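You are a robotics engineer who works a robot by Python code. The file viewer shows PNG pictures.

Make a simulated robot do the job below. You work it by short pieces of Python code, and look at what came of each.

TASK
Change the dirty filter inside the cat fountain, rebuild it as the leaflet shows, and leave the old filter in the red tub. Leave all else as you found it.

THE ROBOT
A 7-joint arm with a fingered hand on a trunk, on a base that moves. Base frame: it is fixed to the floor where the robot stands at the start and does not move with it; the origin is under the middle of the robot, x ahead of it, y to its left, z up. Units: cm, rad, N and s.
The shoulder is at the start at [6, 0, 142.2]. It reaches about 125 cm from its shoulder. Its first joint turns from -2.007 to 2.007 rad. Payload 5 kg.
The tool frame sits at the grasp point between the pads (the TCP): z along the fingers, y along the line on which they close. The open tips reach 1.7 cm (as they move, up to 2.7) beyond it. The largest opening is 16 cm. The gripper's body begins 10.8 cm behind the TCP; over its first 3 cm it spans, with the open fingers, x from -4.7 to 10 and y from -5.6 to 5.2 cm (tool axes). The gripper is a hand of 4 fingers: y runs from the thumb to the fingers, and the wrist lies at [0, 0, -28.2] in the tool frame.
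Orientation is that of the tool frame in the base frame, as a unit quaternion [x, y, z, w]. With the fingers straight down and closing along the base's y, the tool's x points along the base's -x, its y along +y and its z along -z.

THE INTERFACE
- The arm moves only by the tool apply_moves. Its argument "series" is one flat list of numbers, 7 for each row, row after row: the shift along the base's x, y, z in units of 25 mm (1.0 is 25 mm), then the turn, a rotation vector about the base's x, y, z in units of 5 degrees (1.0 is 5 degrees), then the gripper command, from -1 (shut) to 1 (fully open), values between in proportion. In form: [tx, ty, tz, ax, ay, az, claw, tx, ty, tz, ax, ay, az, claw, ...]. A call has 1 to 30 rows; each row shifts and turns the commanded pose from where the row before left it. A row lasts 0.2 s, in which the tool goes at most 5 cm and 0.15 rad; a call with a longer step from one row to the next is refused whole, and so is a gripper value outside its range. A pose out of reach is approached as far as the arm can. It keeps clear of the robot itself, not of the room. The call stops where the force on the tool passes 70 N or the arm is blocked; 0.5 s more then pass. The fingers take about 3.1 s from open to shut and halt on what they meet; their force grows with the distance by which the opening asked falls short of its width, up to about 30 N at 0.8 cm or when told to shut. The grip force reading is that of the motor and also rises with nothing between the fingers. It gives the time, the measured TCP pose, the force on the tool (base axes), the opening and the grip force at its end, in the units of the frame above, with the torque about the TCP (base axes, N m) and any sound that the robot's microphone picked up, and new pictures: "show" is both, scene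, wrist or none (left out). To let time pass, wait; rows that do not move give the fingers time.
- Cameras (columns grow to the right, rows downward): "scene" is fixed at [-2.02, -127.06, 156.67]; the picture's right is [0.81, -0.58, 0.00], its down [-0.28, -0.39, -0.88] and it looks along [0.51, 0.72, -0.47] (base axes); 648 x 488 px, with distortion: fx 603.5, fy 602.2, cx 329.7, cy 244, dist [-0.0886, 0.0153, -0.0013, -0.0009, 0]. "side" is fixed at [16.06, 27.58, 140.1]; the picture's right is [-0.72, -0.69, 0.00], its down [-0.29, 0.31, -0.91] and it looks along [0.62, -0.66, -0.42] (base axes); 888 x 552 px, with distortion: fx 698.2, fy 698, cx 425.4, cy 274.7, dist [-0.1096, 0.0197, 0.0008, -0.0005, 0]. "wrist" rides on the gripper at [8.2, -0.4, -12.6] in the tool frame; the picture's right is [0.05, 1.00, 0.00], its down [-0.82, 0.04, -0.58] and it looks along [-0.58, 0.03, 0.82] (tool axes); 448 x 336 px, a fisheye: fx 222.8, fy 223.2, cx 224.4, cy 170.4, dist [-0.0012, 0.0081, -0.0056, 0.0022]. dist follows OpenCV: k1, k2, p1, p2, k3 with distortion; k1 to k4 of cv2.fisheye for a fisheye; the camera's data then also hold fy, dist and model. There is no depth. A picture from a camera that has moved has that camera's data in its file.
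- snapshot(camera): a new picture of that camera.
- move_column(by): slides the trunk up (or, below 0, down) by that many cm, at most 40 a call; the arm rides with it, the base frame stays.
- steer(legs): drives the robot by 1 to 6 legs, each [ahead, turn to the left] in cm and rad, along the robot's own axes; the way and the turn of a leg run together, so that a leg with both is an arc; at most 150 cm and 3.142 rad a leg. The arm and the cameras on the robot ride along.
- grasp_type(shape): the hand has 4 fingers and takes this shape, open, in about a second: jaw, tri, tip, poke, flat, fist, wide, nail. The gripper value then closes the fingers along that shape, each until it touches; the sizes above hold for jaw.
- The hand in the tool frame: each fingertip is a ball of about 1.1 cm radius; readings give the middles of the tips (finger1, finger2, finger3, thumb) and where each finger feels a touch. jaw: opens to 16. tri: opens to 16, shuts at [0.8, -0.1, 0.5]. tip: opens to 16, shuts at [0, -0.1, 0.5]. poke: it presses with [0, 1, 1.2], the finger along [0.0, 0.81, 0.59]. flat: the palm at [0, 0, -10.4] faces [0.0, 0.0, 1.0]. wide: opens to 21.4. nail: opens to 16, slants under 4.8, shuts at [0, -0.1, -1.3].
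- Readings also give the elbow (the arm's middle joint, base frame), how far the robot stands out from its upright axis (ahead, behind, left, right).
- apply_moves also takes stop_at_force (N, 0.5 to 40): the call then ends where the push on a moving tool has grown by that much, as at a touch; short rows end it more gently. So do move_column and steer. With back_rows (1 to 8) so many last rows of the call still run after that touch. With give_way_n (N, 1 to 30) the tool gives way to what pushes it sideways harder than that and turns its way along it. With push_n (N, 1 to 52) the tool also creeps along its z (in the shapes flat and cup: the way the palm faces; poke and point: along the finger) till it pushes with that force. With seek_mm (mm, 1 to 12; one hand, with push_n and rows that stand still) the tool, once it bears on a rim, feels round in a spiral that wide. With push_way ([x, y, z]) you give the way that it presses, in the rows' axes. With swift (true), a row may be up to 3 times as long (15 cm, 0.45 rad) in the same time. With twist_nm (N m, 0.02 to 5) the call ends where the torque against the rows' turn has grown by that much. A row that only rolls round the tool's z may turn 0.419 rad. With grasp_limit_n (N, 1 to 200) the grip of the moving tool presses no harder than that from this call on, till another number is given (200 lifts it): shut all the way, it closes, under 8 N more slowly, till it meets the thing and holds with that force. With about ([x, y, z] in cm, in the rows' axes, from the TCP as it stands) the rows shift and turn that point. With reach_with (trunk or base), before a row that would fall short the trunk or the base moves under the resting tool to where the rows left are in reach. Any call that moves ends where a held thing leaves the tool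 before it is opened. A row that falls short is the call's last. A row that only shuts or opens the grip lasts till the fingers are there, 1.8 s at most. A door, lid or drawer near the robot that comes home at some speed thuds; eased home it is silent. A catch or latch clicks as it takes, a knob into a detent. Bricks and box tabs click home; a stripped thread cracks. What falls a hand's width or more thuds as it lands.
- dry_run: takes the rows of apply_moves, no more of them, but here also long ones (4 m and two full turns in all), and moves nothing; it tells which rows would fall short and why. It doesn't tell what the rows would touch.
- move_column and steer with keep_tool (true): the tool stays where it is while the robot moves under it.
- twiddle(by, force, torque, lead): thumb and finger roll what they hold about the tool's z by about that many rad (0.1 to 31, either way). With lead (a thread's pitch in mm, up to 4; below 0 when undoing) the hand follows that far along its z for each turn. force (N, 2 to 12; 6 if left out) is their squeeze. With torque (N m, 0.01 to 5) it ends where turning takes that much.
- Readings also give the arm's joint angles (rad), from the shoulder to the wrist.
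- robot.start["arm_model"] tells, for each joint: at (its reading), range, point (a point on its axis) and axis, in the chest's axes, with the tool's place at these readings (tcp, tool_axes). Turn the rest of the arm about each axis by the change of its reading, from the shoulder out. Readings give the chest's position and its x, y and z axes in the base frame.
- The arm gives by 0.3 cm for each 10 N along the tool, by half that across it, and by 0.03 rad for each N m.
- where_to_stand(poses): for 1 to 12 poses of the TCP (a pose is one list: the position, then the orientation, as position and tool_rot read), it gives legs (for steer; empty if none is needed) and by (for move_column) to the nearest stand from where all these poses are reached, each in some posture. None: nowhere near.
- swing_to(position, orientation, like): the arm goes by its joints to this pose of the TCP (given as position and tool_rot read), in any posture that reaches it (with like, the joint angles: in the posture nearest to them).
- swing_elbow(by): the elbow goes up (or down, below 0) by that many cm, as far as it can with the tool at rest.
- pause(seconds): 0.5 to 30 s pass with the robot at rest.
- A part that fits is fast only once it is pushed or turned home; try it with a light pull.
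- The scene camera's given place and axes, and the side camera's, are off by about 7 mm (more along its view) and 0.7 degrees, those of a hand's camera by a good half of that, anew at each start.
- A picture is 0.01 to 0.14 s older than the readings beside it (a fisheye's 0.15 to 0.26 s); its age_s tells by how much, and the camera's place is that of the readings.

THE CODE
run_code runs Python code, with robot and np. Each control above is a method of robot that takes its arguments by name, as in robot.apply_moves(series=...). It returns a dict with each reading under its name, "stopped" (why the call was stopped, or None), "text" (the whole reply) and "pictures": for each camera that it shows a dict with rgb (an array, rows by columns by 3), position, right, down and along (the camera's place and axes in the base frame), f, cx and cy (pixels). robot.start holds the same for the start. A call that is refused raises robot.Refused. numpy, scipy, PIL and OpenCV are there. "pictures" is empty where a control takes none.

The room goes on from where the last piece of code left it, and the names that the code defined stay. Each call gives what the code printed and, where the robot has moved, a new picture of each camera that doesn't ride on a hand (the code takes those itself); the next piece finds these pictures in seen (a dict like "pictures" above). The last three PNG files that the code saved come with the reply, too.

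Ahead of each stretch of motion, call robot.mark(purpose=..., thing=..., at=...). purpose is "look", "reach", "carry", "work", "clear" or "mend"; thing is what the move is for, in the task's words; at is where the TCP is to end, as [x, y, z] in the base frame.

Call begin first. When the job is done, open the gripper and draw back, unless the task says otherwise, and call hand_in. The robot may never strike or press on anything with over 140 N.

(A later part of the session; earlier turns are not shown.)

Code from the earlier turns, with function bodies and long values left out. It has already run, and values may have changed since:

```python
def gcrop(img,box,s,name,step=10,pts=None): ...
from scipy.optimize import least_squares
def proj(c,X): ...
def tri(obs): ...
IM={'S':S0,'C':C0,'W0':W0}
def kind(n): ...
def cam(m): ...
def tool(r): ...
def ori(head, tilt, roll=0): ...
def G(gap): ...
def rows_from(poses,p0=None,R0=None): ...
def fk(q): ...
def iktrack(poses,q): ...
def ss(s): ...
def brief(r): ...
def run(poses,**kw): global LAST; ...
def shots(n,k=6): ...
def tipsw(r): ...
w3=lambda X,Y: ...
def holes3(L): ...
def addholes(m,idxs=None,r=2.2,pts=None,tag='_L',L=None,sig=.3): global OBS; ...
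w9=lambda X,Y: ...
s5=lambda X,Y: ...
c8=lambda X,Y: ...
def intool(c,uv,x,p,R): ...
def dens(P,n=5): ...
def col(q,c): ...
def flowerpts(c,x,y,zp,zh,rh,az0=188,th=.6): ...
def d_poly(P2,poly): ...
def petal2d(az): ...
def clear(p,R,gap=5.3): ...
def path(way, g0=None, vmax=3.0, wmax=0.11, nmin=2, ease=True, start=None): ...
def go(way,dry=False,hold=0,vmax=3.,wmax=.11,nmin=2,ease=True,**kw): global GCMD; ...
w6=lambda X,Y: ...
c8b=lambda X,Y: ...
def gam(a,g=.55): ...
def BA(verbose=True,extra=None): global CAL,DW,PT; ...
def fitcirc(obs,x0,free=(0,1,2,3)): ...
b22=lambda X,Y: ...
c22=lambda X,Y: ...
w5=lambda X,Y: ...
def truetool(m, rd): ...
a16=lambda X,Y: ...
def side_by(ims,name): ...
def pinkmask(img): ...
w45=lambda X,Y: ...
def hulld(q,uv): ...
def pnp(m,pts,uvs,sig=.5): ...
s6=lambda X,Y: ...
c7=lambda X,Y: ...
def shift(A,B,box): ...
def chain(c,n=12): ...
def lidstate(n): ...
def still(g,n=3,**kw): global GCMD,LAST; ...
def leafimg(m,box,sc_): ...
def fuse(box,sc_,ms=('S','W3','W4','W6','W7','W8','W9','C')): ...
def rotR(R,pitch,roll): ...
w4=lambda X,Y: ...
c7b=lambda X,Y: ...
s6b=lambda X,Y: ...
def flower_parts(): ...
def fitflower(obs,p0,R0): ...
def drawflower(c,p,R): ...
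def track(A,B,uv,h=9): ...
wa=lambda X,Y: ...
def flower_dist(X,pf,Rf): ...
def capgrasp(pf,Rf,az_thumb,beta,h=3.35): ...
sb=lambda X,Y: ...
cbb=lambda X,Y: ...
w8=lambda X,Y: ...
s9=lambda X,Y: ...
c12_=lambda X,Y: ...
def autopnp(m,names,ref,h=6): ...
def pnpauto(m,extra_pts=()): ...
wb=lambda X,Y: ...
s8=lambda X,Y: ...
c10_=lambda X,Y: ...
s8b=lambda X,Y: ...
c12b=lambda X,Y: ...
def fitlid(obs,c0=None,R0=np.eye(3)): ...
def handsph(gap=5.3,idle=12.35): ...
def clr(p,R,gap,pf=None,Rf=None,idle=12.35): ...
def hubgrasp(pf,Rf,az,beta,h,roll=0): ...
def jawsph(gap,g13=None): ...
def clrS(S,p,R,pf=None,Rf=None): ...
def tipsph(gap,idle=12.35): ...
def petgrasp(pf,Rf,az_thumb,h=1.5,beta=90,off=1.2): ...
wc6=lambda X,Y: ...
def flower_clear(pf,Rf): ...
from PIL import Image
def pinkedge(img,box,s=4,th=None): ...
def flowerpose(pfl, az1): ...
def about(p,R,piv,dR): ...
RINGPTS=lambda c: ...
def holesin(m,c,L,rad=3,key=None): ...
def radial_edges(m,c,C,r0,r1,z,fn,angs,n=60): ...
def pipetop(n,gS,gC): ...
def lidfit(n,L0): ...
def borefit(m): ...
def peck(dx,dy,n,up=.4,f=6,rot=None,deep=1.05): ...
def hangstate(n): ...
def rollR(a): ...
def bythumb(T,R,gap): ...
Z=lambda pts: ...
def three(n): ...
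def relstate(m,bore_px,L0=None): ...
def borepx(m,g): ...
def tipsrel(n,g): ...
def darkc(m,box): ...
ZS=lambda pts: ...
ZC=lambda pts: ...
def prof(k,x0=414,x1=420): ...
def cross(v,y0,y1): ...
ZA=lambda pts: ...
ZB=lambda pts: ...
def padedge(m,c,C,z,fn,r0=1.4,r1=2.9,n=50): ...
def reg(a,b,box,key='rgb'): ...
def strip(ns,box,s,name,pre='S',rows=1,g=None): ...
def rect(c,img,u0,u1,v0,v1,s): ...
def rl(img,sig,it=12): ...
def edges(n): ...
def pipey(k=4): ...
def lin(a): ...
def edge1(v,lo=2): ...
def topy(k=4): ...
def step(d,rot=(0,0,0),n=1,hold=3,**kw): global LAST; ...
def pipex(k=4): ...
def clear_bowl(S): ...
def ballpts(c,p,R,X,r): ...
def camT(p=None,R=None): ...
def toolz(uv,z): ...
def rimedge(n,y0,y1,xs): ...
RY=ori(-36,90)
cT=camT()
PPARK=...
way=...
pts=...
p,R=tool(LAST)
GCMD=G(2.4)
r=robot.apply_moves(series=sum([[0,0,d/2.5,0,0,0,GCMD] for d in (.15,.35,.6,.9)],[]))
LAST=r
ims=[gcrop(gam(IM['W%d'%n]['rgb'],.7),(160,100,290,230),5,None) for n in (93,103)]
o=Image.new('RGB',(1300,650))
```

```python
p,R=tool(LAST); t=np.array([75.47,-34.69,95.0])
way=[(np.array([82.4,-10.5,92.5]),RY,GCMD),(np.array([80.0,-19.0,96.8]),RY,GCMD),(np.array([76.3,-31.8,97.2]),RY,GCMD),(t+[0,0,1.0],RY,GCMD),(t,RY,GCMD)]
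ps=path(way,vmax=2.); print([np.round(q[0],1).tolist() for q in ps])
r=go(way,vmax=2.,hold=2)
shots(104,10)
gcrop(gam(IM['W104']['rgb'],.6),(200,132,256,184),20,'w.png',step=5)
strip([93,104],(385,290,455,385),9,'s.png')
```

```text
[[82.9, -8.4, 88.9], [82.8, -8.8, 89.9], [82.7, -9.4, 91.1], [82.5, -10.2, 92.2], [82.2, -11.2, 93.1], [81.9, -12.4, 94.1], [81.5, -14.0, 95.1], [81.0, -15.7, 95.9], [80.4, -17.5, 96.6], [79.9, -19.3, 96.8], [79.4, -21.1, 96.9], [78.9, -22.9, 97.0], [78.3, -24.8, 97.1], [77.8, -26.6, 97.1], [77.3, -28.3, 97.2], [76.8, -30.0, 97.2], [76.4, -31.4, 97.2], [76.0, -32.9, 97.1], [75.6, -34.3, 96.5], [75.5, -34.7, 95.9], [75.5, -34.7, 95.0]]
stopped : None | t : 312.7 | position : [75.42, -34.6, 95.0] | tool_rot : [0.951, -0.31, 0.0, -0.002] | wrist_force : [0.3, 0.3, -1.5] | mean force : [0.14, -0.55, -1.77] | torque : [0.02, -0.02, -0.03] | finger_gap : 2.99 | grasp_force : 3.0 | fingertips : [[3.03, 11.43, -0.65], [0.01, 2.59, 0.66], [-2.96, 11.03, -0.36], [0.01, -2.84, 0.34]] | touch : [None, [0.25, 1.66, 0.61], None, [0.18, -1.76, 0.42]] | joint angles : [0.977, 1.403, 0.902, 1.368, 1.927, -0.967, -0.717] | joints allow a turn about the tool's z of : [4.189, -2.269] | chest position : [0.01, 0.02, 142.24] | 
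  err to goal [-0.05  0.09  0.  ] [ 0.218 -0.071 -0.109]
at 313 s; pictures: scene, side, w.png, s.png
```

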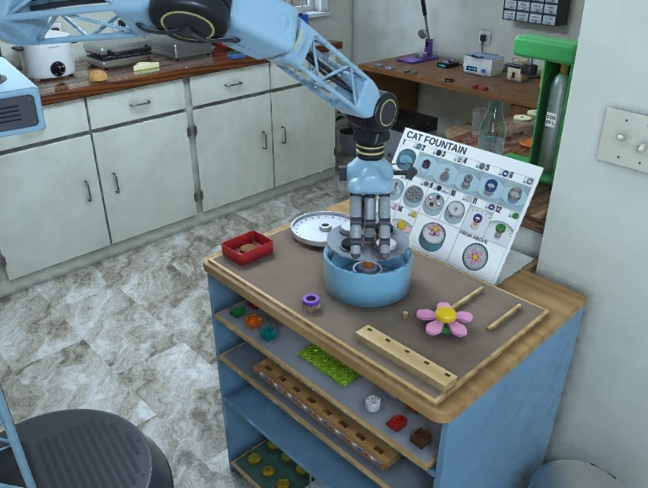

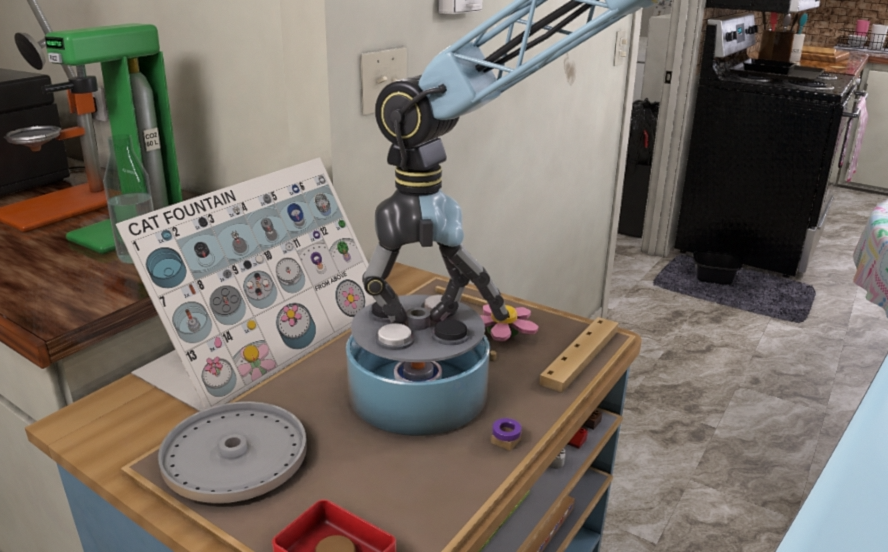

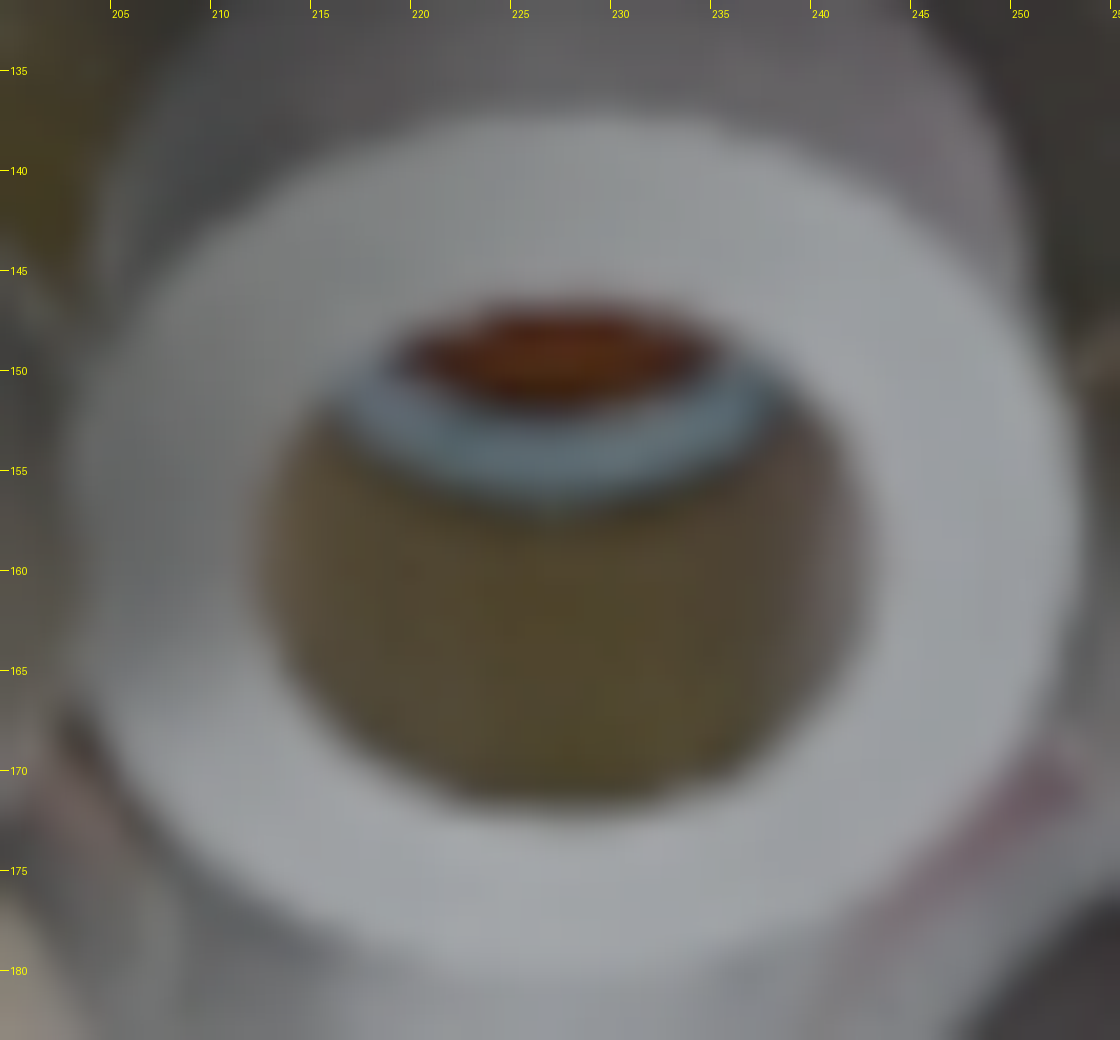

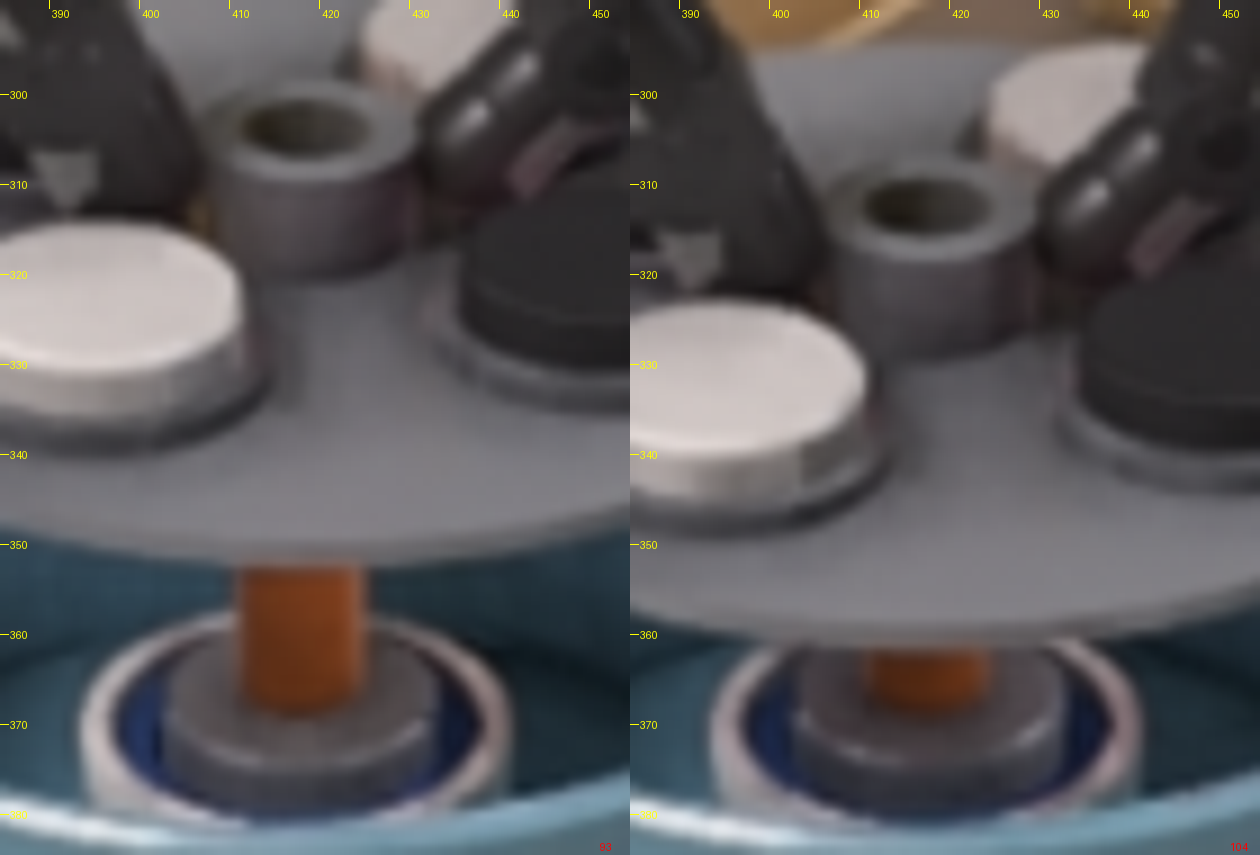

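```python
def reg2(a,b,box,v0):
    x0,y0,x1,y1=box
    from scipy.ndimage import map_coordinates
    A=IM[a]['rgb'].astype(np.float32).mean(2); B=IM[b]['rgb'].astype(np.float32).mean(2)
    T=A[y0:y1,x0:x1]; ys,xs=np.mgrid[y0:y1,x0:x1].astype(np.float64)
    f=lambda v:(map_coordinates(B,[ys+v[1],xs+v[0]],order=3)*v[2]+v[3]-T).ravel()
    s=least_squares(f,[v0[0]+.01,v0[1]+.01,1,0],loss='soft_l1',f_scale=4,x_scale=[1,1,.1,10],diff_step=None); return s.x[:2],round(float(np.std(s.fun)),1)
def move3(a,b,X,boxS,boxC,dz):
    X=np.array(X,float); vS=(proj(cam('S'),X+[0,0,dz])-proj(cam('S'),X))[0]; vC=(proj(cam('C'),X+[0,0,dz])-proj(cam('C'),X))[0]
    s,es=reg2('S%d'%a,'S%d'%b,boxS,vS); c,ec=reg2('C%d'%a,'C%d'%b,boxC,vC)
    Y,e=tri([(cam('S'),proj(cam('S'),X)[0]+s),(cam('C'),proj(cam('C'),X)[0]+c)]); print(s.round(2),es,c.round(2),ec,np.round(e,2).tolist()); return Y-X
d=move3(93,104,(75.7,-34.8,95.3),(380,298,468,338),(341,222,398,250),-1.35); p,R=tool(LAST); print(d.round(2),(R.T@d).round(2))
d=move3(92,104,(75.7,-34.8,89.0),(405,340,470,376),(341,250,398,268),4.9); print(d.round(2),(R.T@d).round(2))
d=move3(92,93,(75.7,-34.8,89.0),(405,340,470,376),(341,250,398,268),6.3); print(d.round(2),(R.T@d).round(2))
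print(toolz((227,152.3),2.45).round(2),toolz((227,157),2.18).round(2),toolz((227.7,159.3),.08).round(2),toolz((227.7,172.2),.08).round(2),toolz((227.7,146.5),.08).round(2),toolz((212.4,159),.08).round(2),toolz((243.1,160),.08).round(2))
```

```text
[-0.93  8.82] 6.0 [-0.43  4.96] 12.9 [[-0.03, -0.06], [-0.02, 0.03]]
[ 0.05  0.15 -1.34] [-0.04 -0.14  1.35]
[ -0.16 -30.14] 13.1 [  0.35 -20.18] 20.2 [[-0.34, -0.66], [-0.23, 0.39]]
[-0.07  0.16  5.08] [-0.16 -0.11 -5.08]
[  0.29 -38.98] 14.1 [  0.99 -25.16] 22.6 [[-0.29, -0.59], [-0.2, 0.35]]
[-0.04  0.03  6.4 ] [-0.06 -0.02 -6.4 ]
[[-0.77  0.07  2.45]] [[-1.03  0.08  2.18]] [[0.12 0.02 0.08]] [[-0.94  0.1   0.08]] [[ 1.1  -0.05  0.08]] [[ 0.08 -1.    0.08]] [[0.13 1.06 0.08]]
at 313 s; pictures: none, as the robot has not moved
```

```python
p,R=tool(LAST); d=R[:,0]*.17+R[:,1]*.06
rows=list(d/2.5)+[0,0,0,GCMD]+[0,0,0,0,0,0,GCMD]+[0,0,-.1/2.5,0,0,0,GCMD]*8+[0,0,0,0,0,0,GCMD]*3
r=robot.apply_moves(series=rows,stop_at_force=2.5); LAST=r; brief(r)
shots(105,10)
gcrop(gam(IM['W105']['rgb'],.6),(200,132,256,184),20,'w.png',step=5)
gcrop(IM['S105']['rgb'],(340,280,500,390),8,'s.png')
```

```text
stopped : None | t : 315.4 | position : [75.57, -34.83, 94.12] | tool_rot : [0.951, -0.31, 0.0, -0.002] | wrist_force : [0.3, 0.2, -0.7] | mean force : [-0.03, 0.2, -1.41] | torque : [-0.01, -0.02, 0.02] | finger_gap : 2.99 | grasp_force : 3.1 | fingertips : [[3.03, 11.43, -0.65], [0.01, 2.59, 0.66], [-2.96, 11.03, -0.36], [0.01, -2.84, 0.34]] | touch : [None, [0.21, 1.73, 0.62], None, [0.17, -1.73, 0.5]] | joint angles : [0.974, 1.415, 0.897, 1.358, 1.922, -0.962, -0.723] | joints allow a turn about the tool's z of : [4.189, -2.269] | chest position : [0.03, 0.01, 142.24] |
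at 315 s; pictures: scene, side, w.png, s.png
```

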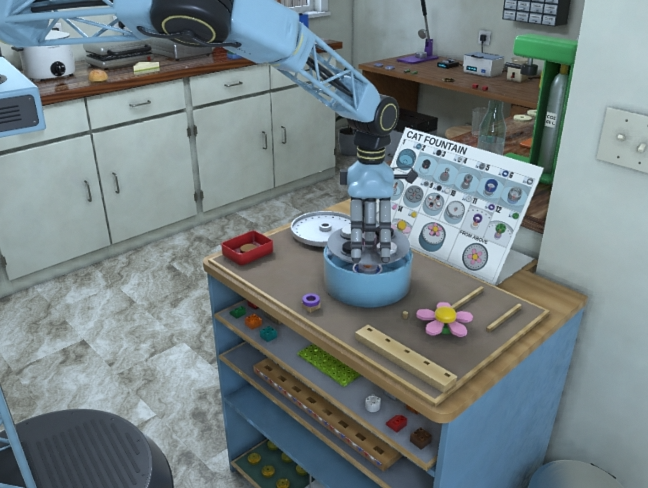

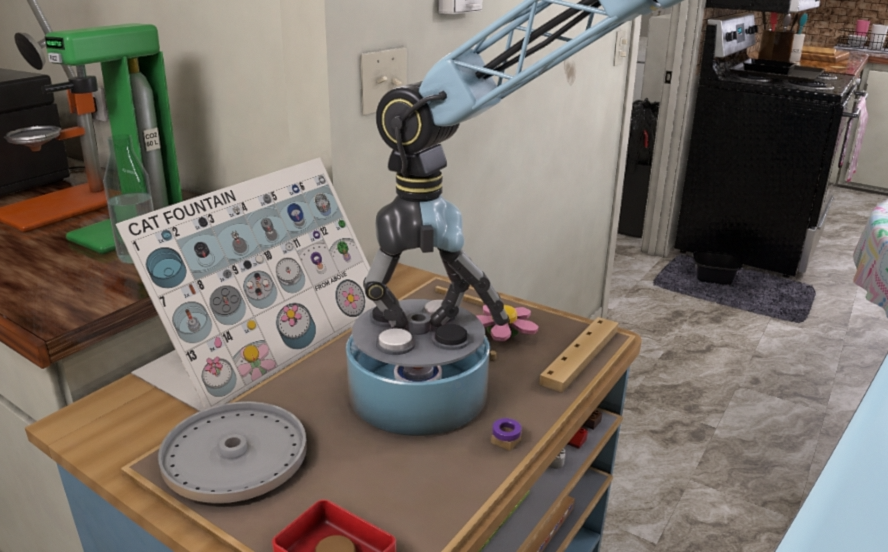

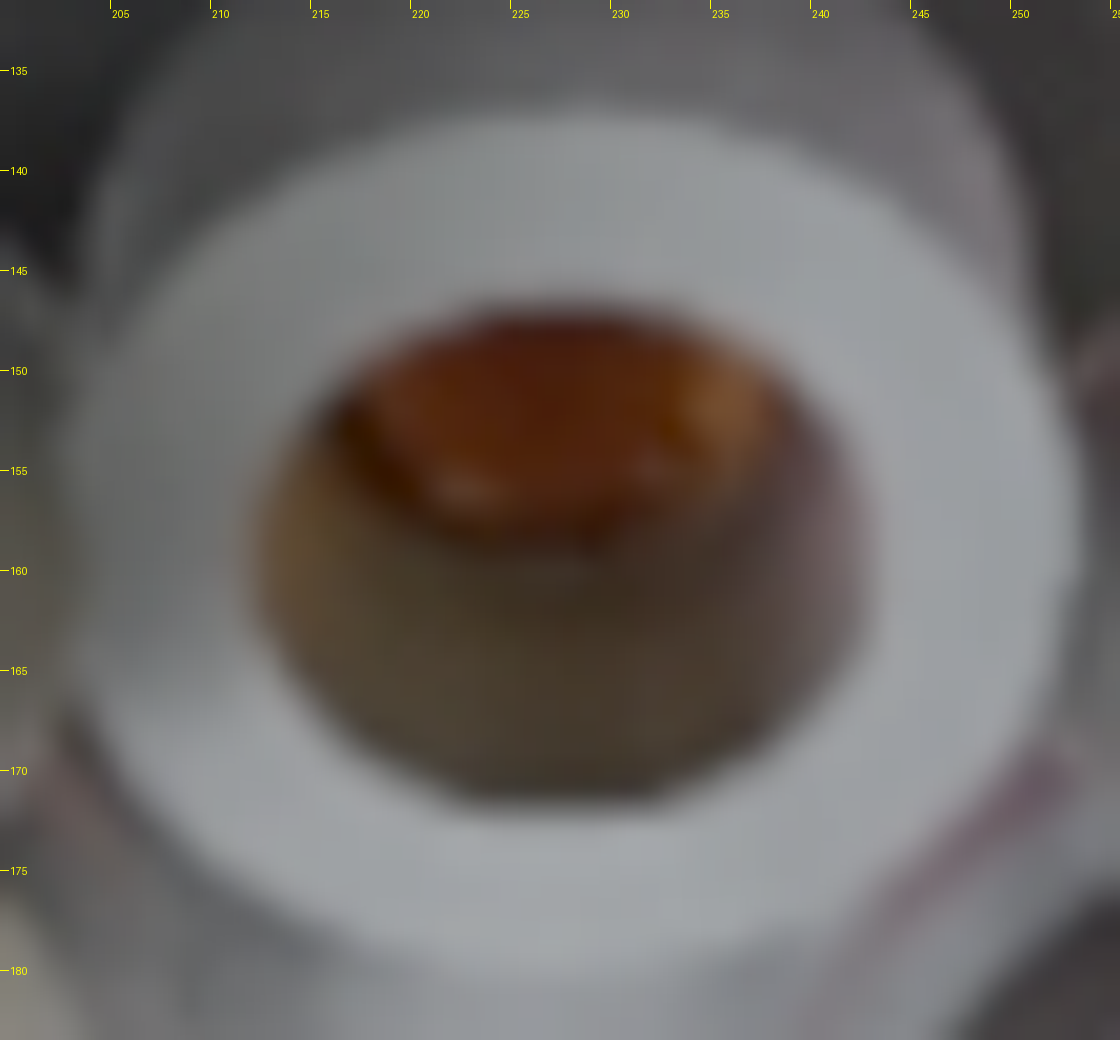

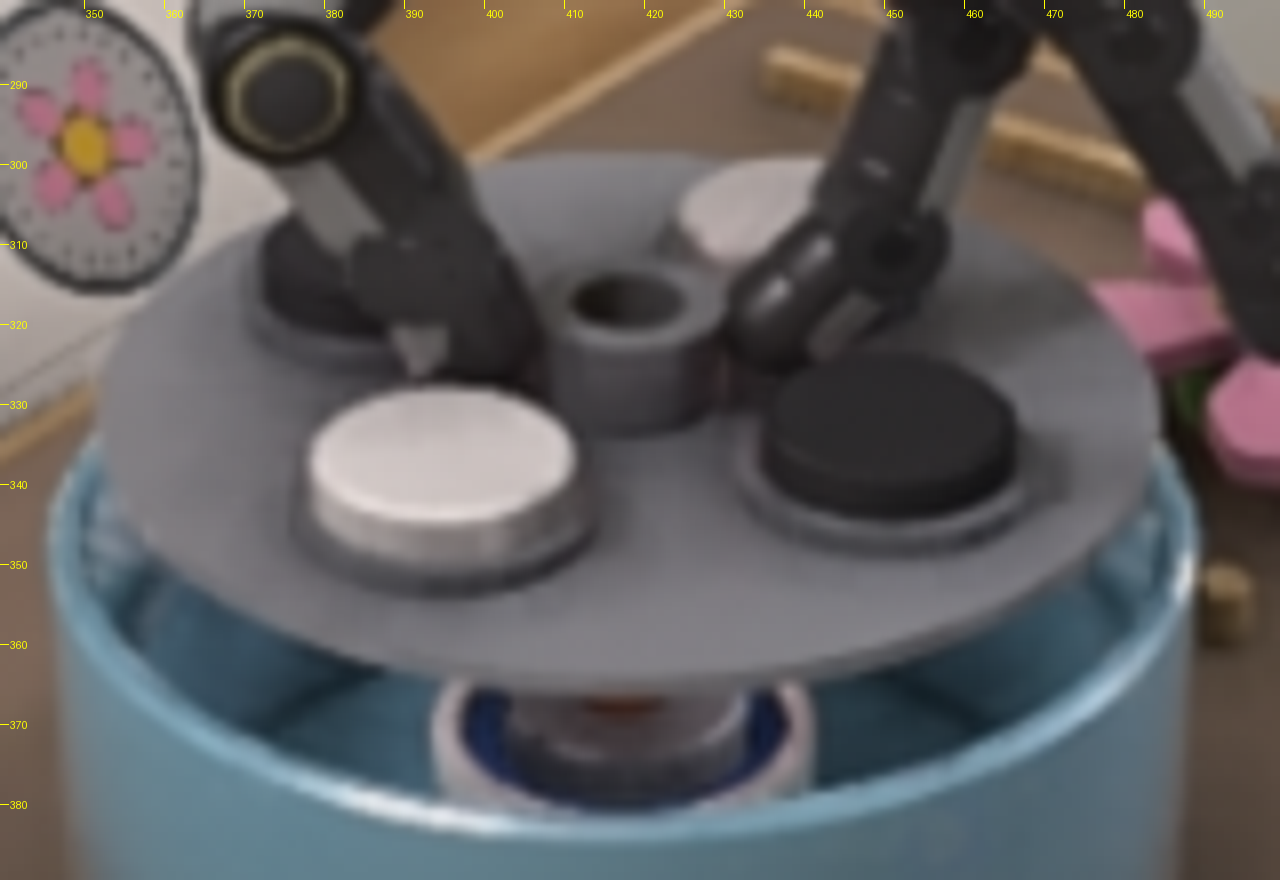

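```python
ds=[.3,.5,.6,.6,.6,.6,.6,.5,.4,.25]+[.11]*8
r=robot.apply_moves(series=sum([[0,0,-d/2.5,0,0,0,GCMD] for d in ds],[]),stop_at_force=2.5); LAST=r; brief(r)
shots(106)
strip([91,106],(345,290,520,390),3.9,'s.png')
print(reg2('S88','S106',(378,358,416,380),(0,0)),reg2('S88','S106',(436,358,466,376),(0,0)),topy())
```

```text
stopped : stopped in row 17: the force on the tool changed by as much as was asked; the commanded pose now lies on the row's line, as far along as the tool got | t : 319.5 | position : [75.53, -34.8, 88.78] | tool_rot : [0.951, -0.31, 0.0, -0.002] | wrist_force : [-0.1, 0.5, -1.2] | torque : [-0.01, 0.02, 0.0] | finger_gap : 3.0 | grasp_force : 2.5 | fingertips : [[3.03, 11.43, -0.65], [0.01, 2.59, 0.66], [-2.96, 11.03, -0.36], [0.01, -2.84, 0.34]] | touch : [None, [0.22, 1.66, 0.63], None, [0.13, -1.7, 0.34]] | joint angles : [0.949, 1.491, 0.866, 1.299, 1.892, -0.923, -0.728] | joints allow a turn about the tool's z of : [4.189, -2.269] | chest position : [0.02, 0.02, 142.24] | stopped in row 17 : the force on the tool changed by as much as was asked; the commanded pose now lies on the row's line, as far along as the tool got | 
(array([-0.503, -0.027]), 13.2) (array([-0.014,  0.041]), 8.0) 322.77
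at 320 s; pictures: scene, side, s.png
```

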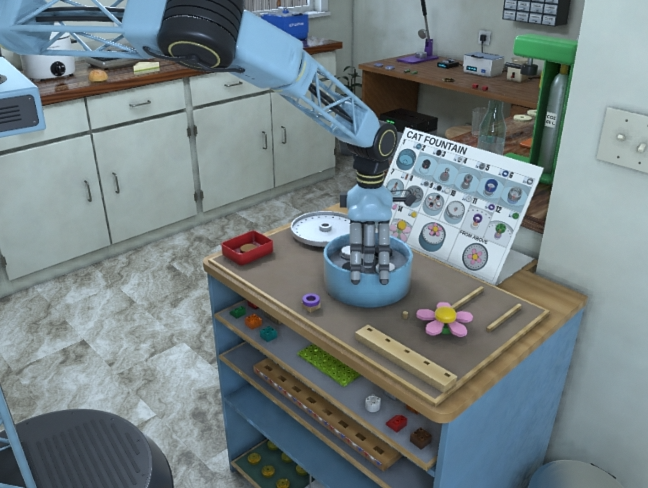

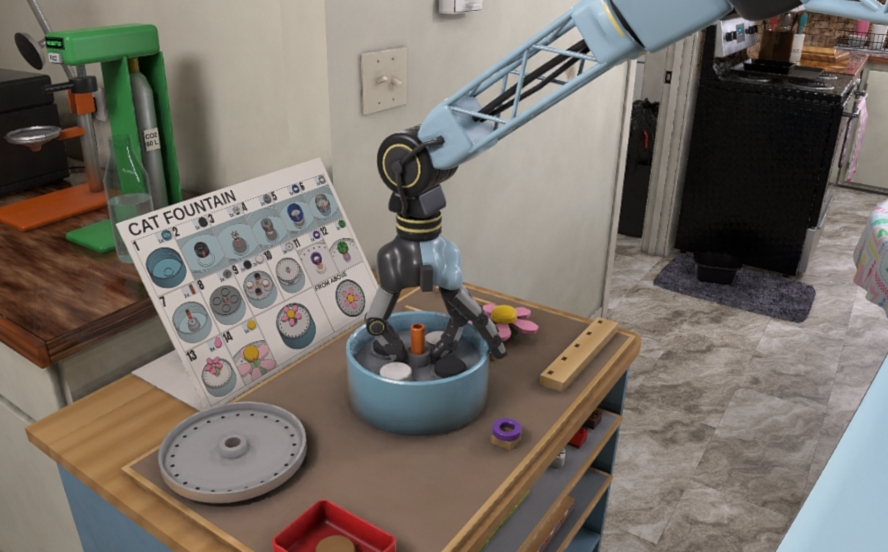

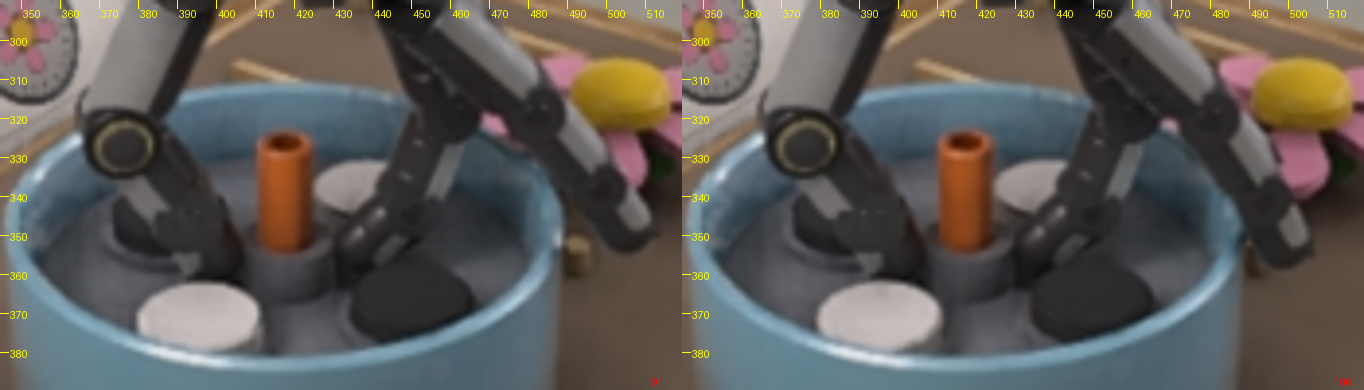

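```python
robot.mark(purpose='clear',thing='filter tray',at=[75.55,-34.8,95.0])
r=still(G(4.1),1)
p,R=tool(LAST)
robot.mark(purpose='reach',thing='lid',at=[82.9,-7.95,84.4])
t=np.array([82.88,-7.97,86.2])
way=[(p+[0,0,3.0],RY,G(4.1)),(p+[.1,.4,6.2],RY,G(4.2)),(np.array([77.2,-29.0,96.5]),RY,G(4.3)),(np.array([81.8,-12.5,92.5]),RY,G(4.3)),(t+[0,-.2,2.3],RY,G(4.3)),(t,RY,G(4.3))]
r=go(way,vmax=2.6,hold=1)
shots(107); p,R=tool(LAST)
pts=[tuple(q) for q in proj(cT,[(1.72*np.cos(t),-.08+1.72*np.sin(t),p[2]-83.85) for t in np.linspace(0,6.28,30)])]
gcrop(gam(IM['W107']['rgb'],1.),(170,100,280,190),10,'w.png',pts=pts)
gcrop(IM['S107']['rgb'],(340,300,500,400),8,'s.png')
```

```text
stopped : None | t : 321.0 | position : [75.54, -34.82, 88.75] | tool_rot : [0.951, -0.31, 0.001, -0.001] | wrist_force : [0.5, 0.8, -0.2] | mean force : [-0.06, 0.33, -0.08] | torque : [0.0, -0.03, 0.0] | finger_gap : 3.98 | grasp_force : 0.1 | fingertips : [[2.97, 11.96, -1.01], [-0.02, 3.11, 0.58], [-3.0, 12.3, -1.33], [0.04, -3.37, 0.46]] | joint angles : [0.949, 1.491, 0.866, 1.297, 1.892, -0.923, -0.728] | joints allow a turn about the tool's z of : [4.189, -2.269] | chest position : [0.02, 0.02, 142.24] | 
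stopped : None | t : 325.5 | position : [82.95, -7.89, 86.12] | tool_rot : [0.95, -0.311, -0.001, 0.0] | wrist_force : [0.8, -0.5, -0.1] | torque : [0.01, 0.02, 0.0] | finger_gap : 4.14 | grasp_force : 0.0 | fingertips : [[3.03, 12.51, -1.5], [-0.03, 3.21, 0.77], [-3.0, 12.3, -1.33], [0.02, -3.43, 0.45]] | joint angles : [0.586, 1.531, 0.862, 1.279, 1.861, -0.913, -0.361] | joints allow a turn about the tool's z of : [3.84, -2.618] | chest position : [0.02, 0.03, 142.24] | 
  err to goal [ 0.07  0.08 -0.08] [ 0.035  0.109 -0.254]
at 326 s; pictures: scene, side, w.png, s.png
```

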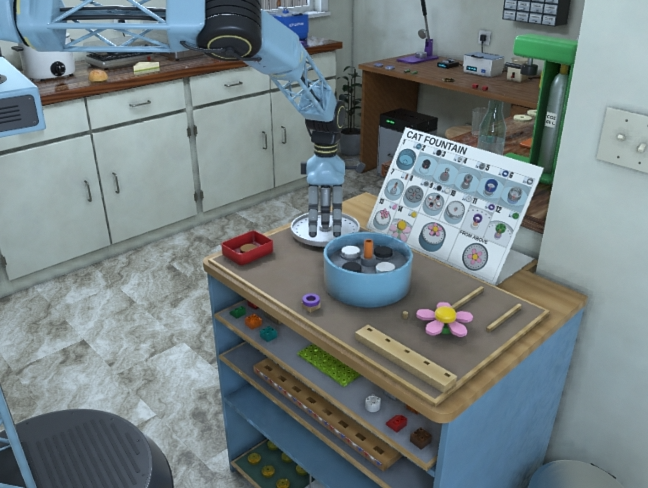

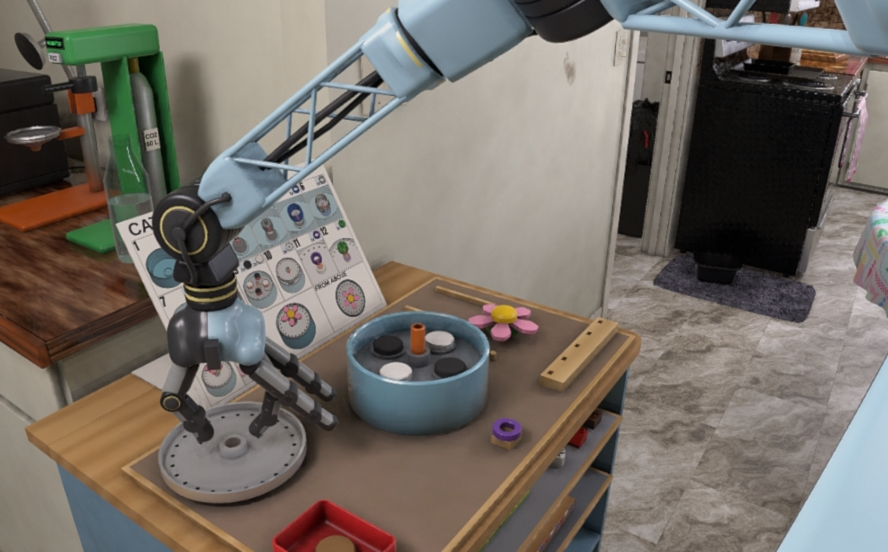

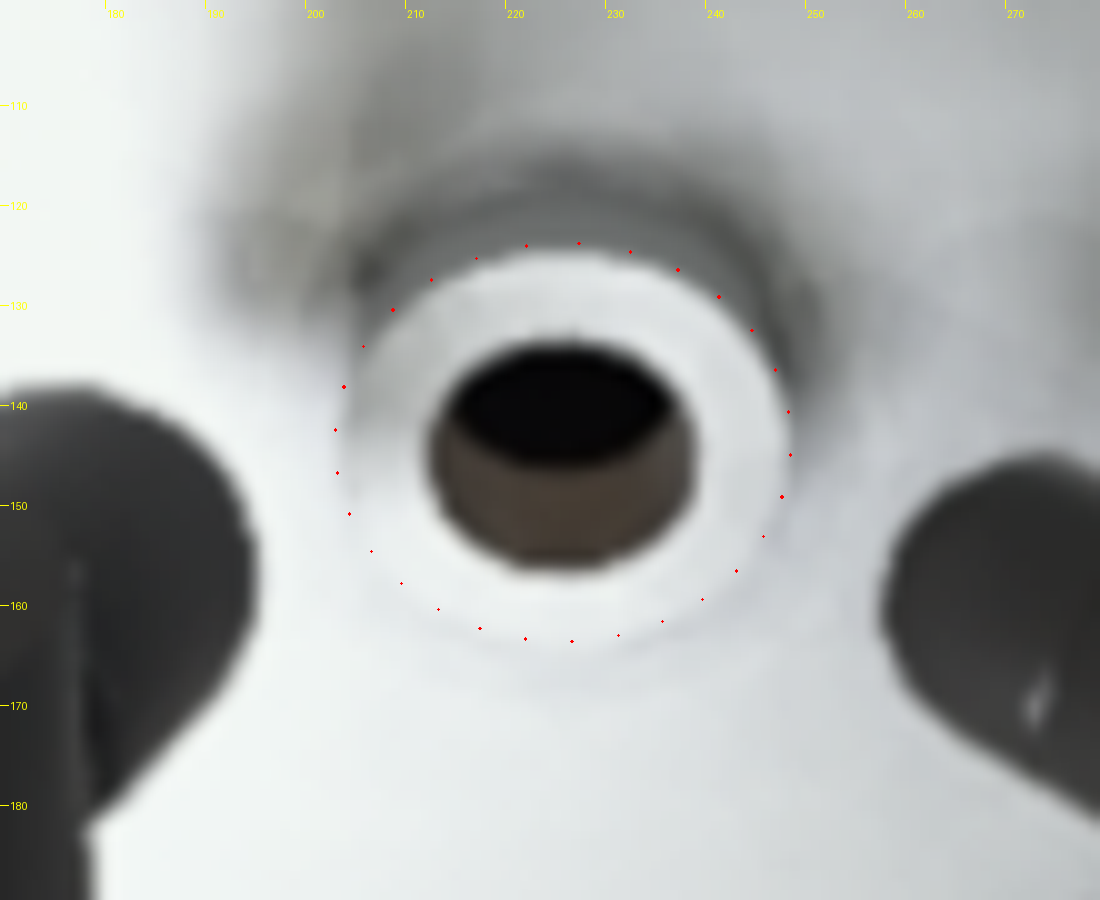

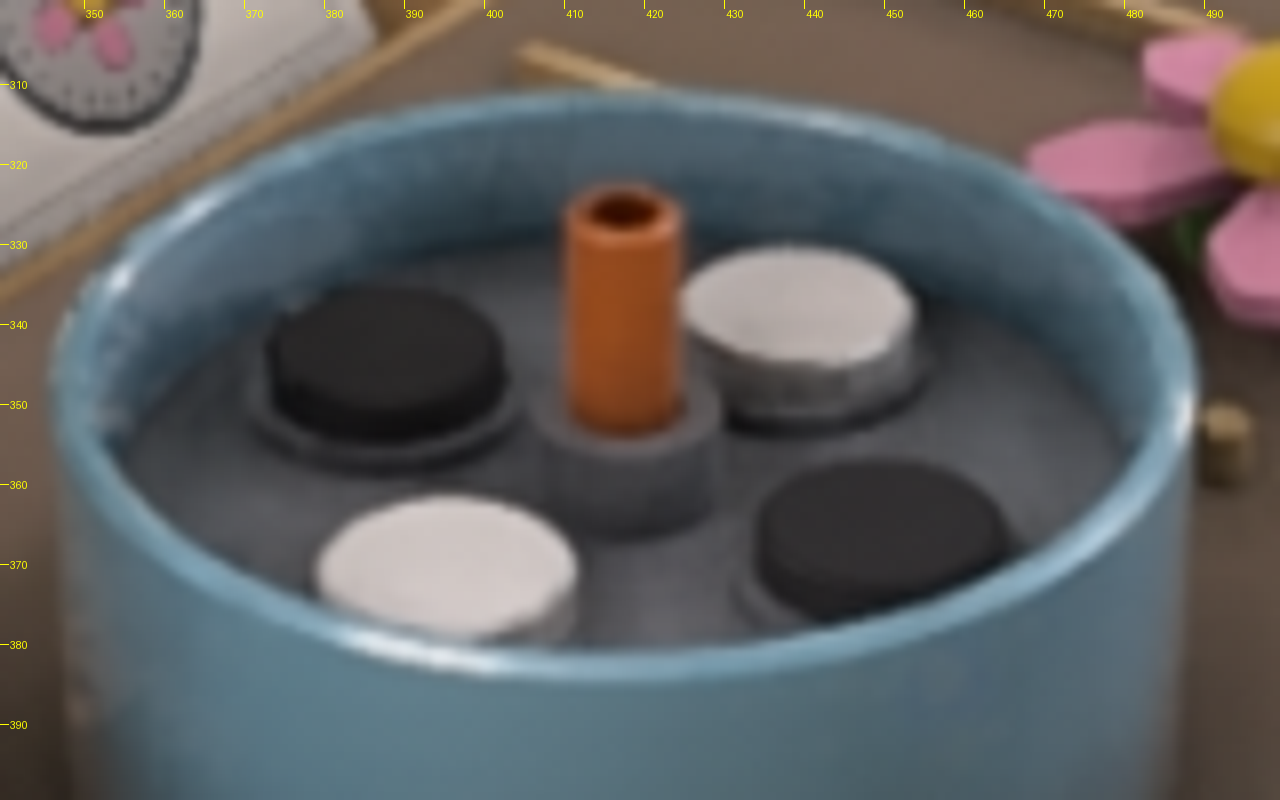

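```python
p,R=tool(LAST); d=R[:,0]*(-.05)
rows=list((d+[0,0,-.4])/2.5)+[0,0,0,GCMD]+sum([[0,0,-d/2.5,0,0,0,GCMD] for d in [.5,.35,.2]+[.1]*7],[])
r=robot.apply_moves(series=rows,stop_at_force=2); LAST=r; brief(r)
r=robot.apply_moves(series=[0,0,-.04/2.5,0,0,0,GCMD]+[0,0,0,0,0,0,G(2.3)]*3,grasp_limit_n=5); LAST=r; GCMD=G(2.3); brief(r)
shots(108)
robot.mark(purpose='carry',thing='lid',at=[75.5,-34.8,90.7])
r=robot.apply_moves(series=sum([[0,0,d/2.5,0,0,0,GCMD] for d in (.15,.3,.5,.5)],[])); LAST=r; brief(r)
shots(109)
ims=[gcrop(IM['W%d'%n]['rgb'],(170,110,285,200),6,None) for n in (108,109)]
o=Image.new('RGB',(1380,540)); o.paste(ims[0],(0,0)); o.paste(ims[1],(690,0)); o.save('w.png')
strip([108,109],(145,370,335,510),3.6,'s.png')
```

```text
stopped : stopped in row 11: the force on the tool changed by as much as was asked; the commanded pose now lies on the row's line, as far along as the tool got | t : 328.2 | position : [82.91, -7.8, 84.17] | tool_rot : [0.95, -0.311, -0.001, 0.0] | wrist_force : [0.1, 0.1, 0.1] | torque : [0.02, 0.0, 0.01] | finger_gap : 4.16 | grasp_force : 0.1 | fingertips : [[3.03, 12.51, -1.5], [-0.02, 3.27, 0.62], [-3.0, 12.3, -1.33], [0.02, -3.43, 0.45]] | touch : [None, [0.34, 3.09, 1.91], None, [0.21, -3.82, 1.84]] | joint angles : [0.576, 1.559, 0.853, 1.253, 1.852, -0.901, -0.365] | joints allow a turn about the tool's z of : [3.84, -2.618] | chest position : [0.01, 0.03, 142.24] | stopped in row 11 : the force on the tool changed by as much as was asked; the commanded pose now lies on the row's line, as far along as the tool got | 
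stopped : None | t : 329.4 | position : [82.92, -7.79, 84.13] | tool_rot : [0.95, -0.311, -0.001, 0.0] | wrist_force : [0.1, 0.5, -0.5] | mean force : [0.53, 0.65, 0.99] | torque : [0.04, -0.06, 0.01] | finger_gap : 3.15 | grasp_force : 4.7 | fingertips : [[3.03, 11.87, -1.07], [0.03, 2.55, 0.57], [-3.0, 11.47, -0.58], [-0.03, -2.73, 0.41]] | touch : [None, [0.01, 1.7, 0.62], None, [0.12, -2.1, 0.92]] | joint angles : [0.578, 1.559, 0.853, 1.255, 1.852, -0.899, -0.367] | joints allow a turn about the tool's z of : [3.84, -2.618] | chest position : [0.02, 0.04, 142.24] | 
stopped : None | t : 330.7 | position : [82.82, -7.88, 85.52] | tool_rot : [0.95, -0.311, -0.001, 0.0] | wrist_force : [0.0, -0.3, -1.7] | torque : [0.0, 0.01, 0.04] | finger_gap : 3.08 | grasp_force : 4.8 | fingertips : [[2.99, 10.15, 0.19], [0.03, 2.55, 0.57], [-3.08, 10.67, -0.08], [-0.03, -2.73, 0.41]] | touch : [None, [-0.05, 1.68, 0.62], None, [-0.02, -1.67, 0.61]] | joint angles : [0.583, 1.538, 0.86, 1.276, 1.857, -0.908, -0.358] | joints allow a turn about the tool's z of : [3.84, -2.618] | chest position : [0.03, 0.04, 142.24] |
at 331 s; pictures: scene, side, w.png, s.png
```

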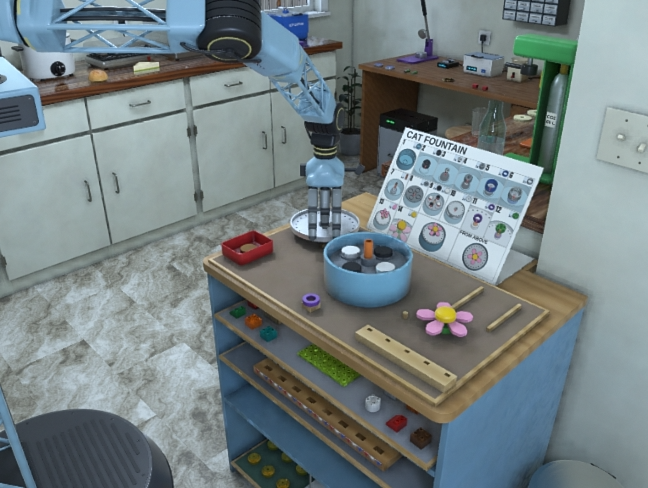

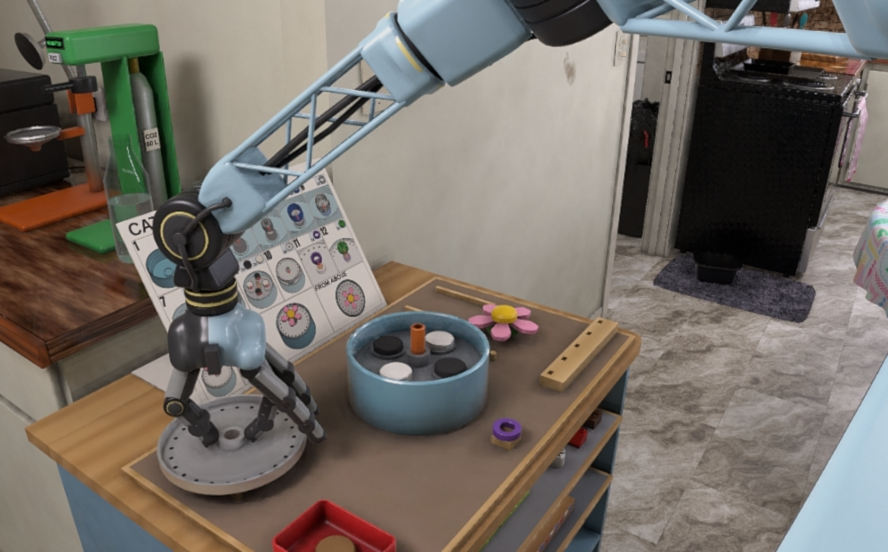

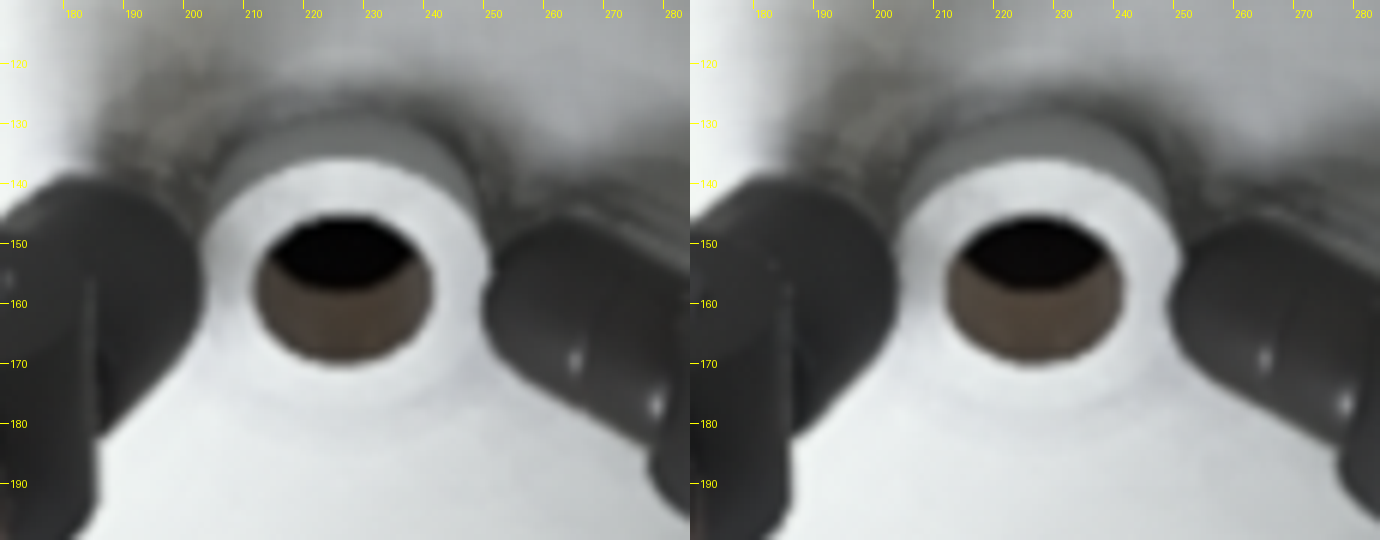

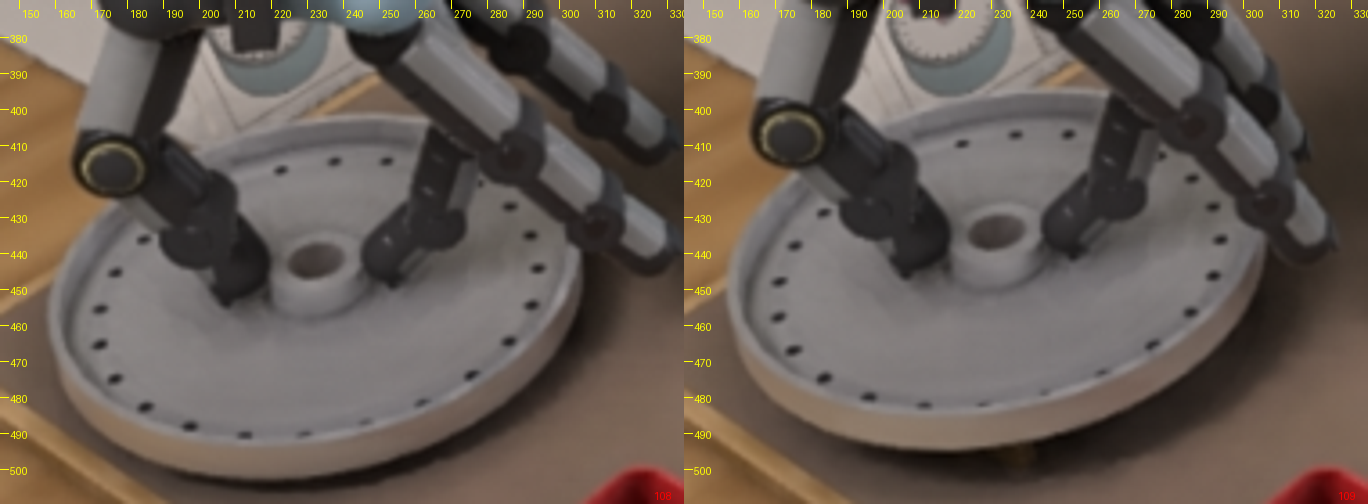

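```python
bl=toolz((226.5,157.8),.52)[0]; bt=toolz((227.7,159.3),.08)[0]; print(bl.round(2),bt.round(2))
p,R=tool(LAST); t=np.array([75.56,-34.82,94.95])-RY[:,0]*(bl[0]-bt[0])-RY[:,1]*(bl[1]-bt[1]); print(t)
way=[(np.array([82.4,-10.0,91.5]),RY,GCMD),(np.array([80.2,-18.5,96.5]),RY,GCMD),(np.array([76.3,-31.8,97.2]),RY,GCMD),(t+[0,0,1.0],RY,GCMD),(t,RY,GCMD)]
r=go(way,vmax=2.,hold=2)
shots(110,10)
gcrop(gam(IM['W110']['rgb'],.7),(200,132,256,184),20,'w.png',step=5)
gcrop(IM['S110']['rgb'],(340,280,500,390),8,'s.png')
p,R=tool(LAST); print(lidfit(110,(p+[0,0,-1.87],np.eye(3))))
```

```text
[-0.05 -0.04  0.52] [0.12 0.02 0.08]
[ 75.658 -34.971  94.95 ]
stopped : None | t : 335.7 | position : [75.53, -34.93, 95.02] | tool_rot : [0.952, -0.306, 0.0, -0.002] | wrist_force : [0.4, -0.5, -2.2] | mean force : [-0.28, -0.34, -1.9] | torque : [-0.03, 0.0, 0.02] | finger_gap : 3.06 | grasp_force : 5.0 | fingertips : [[2.94, 10.01, 0.14], [0.03, 2.55, 0.57], [-2.92, 10.4, 0.05], [-0.03, -2.73, 0.41]] | touch : [None, [-0.01, 1.68, 0.64], None, [0.03, -1.75, 0.62]] | joint angles : [0.977, 1.407, 0.904, 1.358, 1.93, -0.972, -0.737] | joints allow a turn about the tool's z of : [4.189, -2.269] | chest position : [0.01, 0.01, 142.24] | 
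  err to goal [-0.128  0.041  0.07 ] [ 0.218 -0.071  0.362]
(array([ 75.55, -35.  ,  93.02]), array([-0. , -0.2,  0.7]), 14, 11, np.float64(4.0))
at 336 s; pictures: scene, side, w.png, s.png
```

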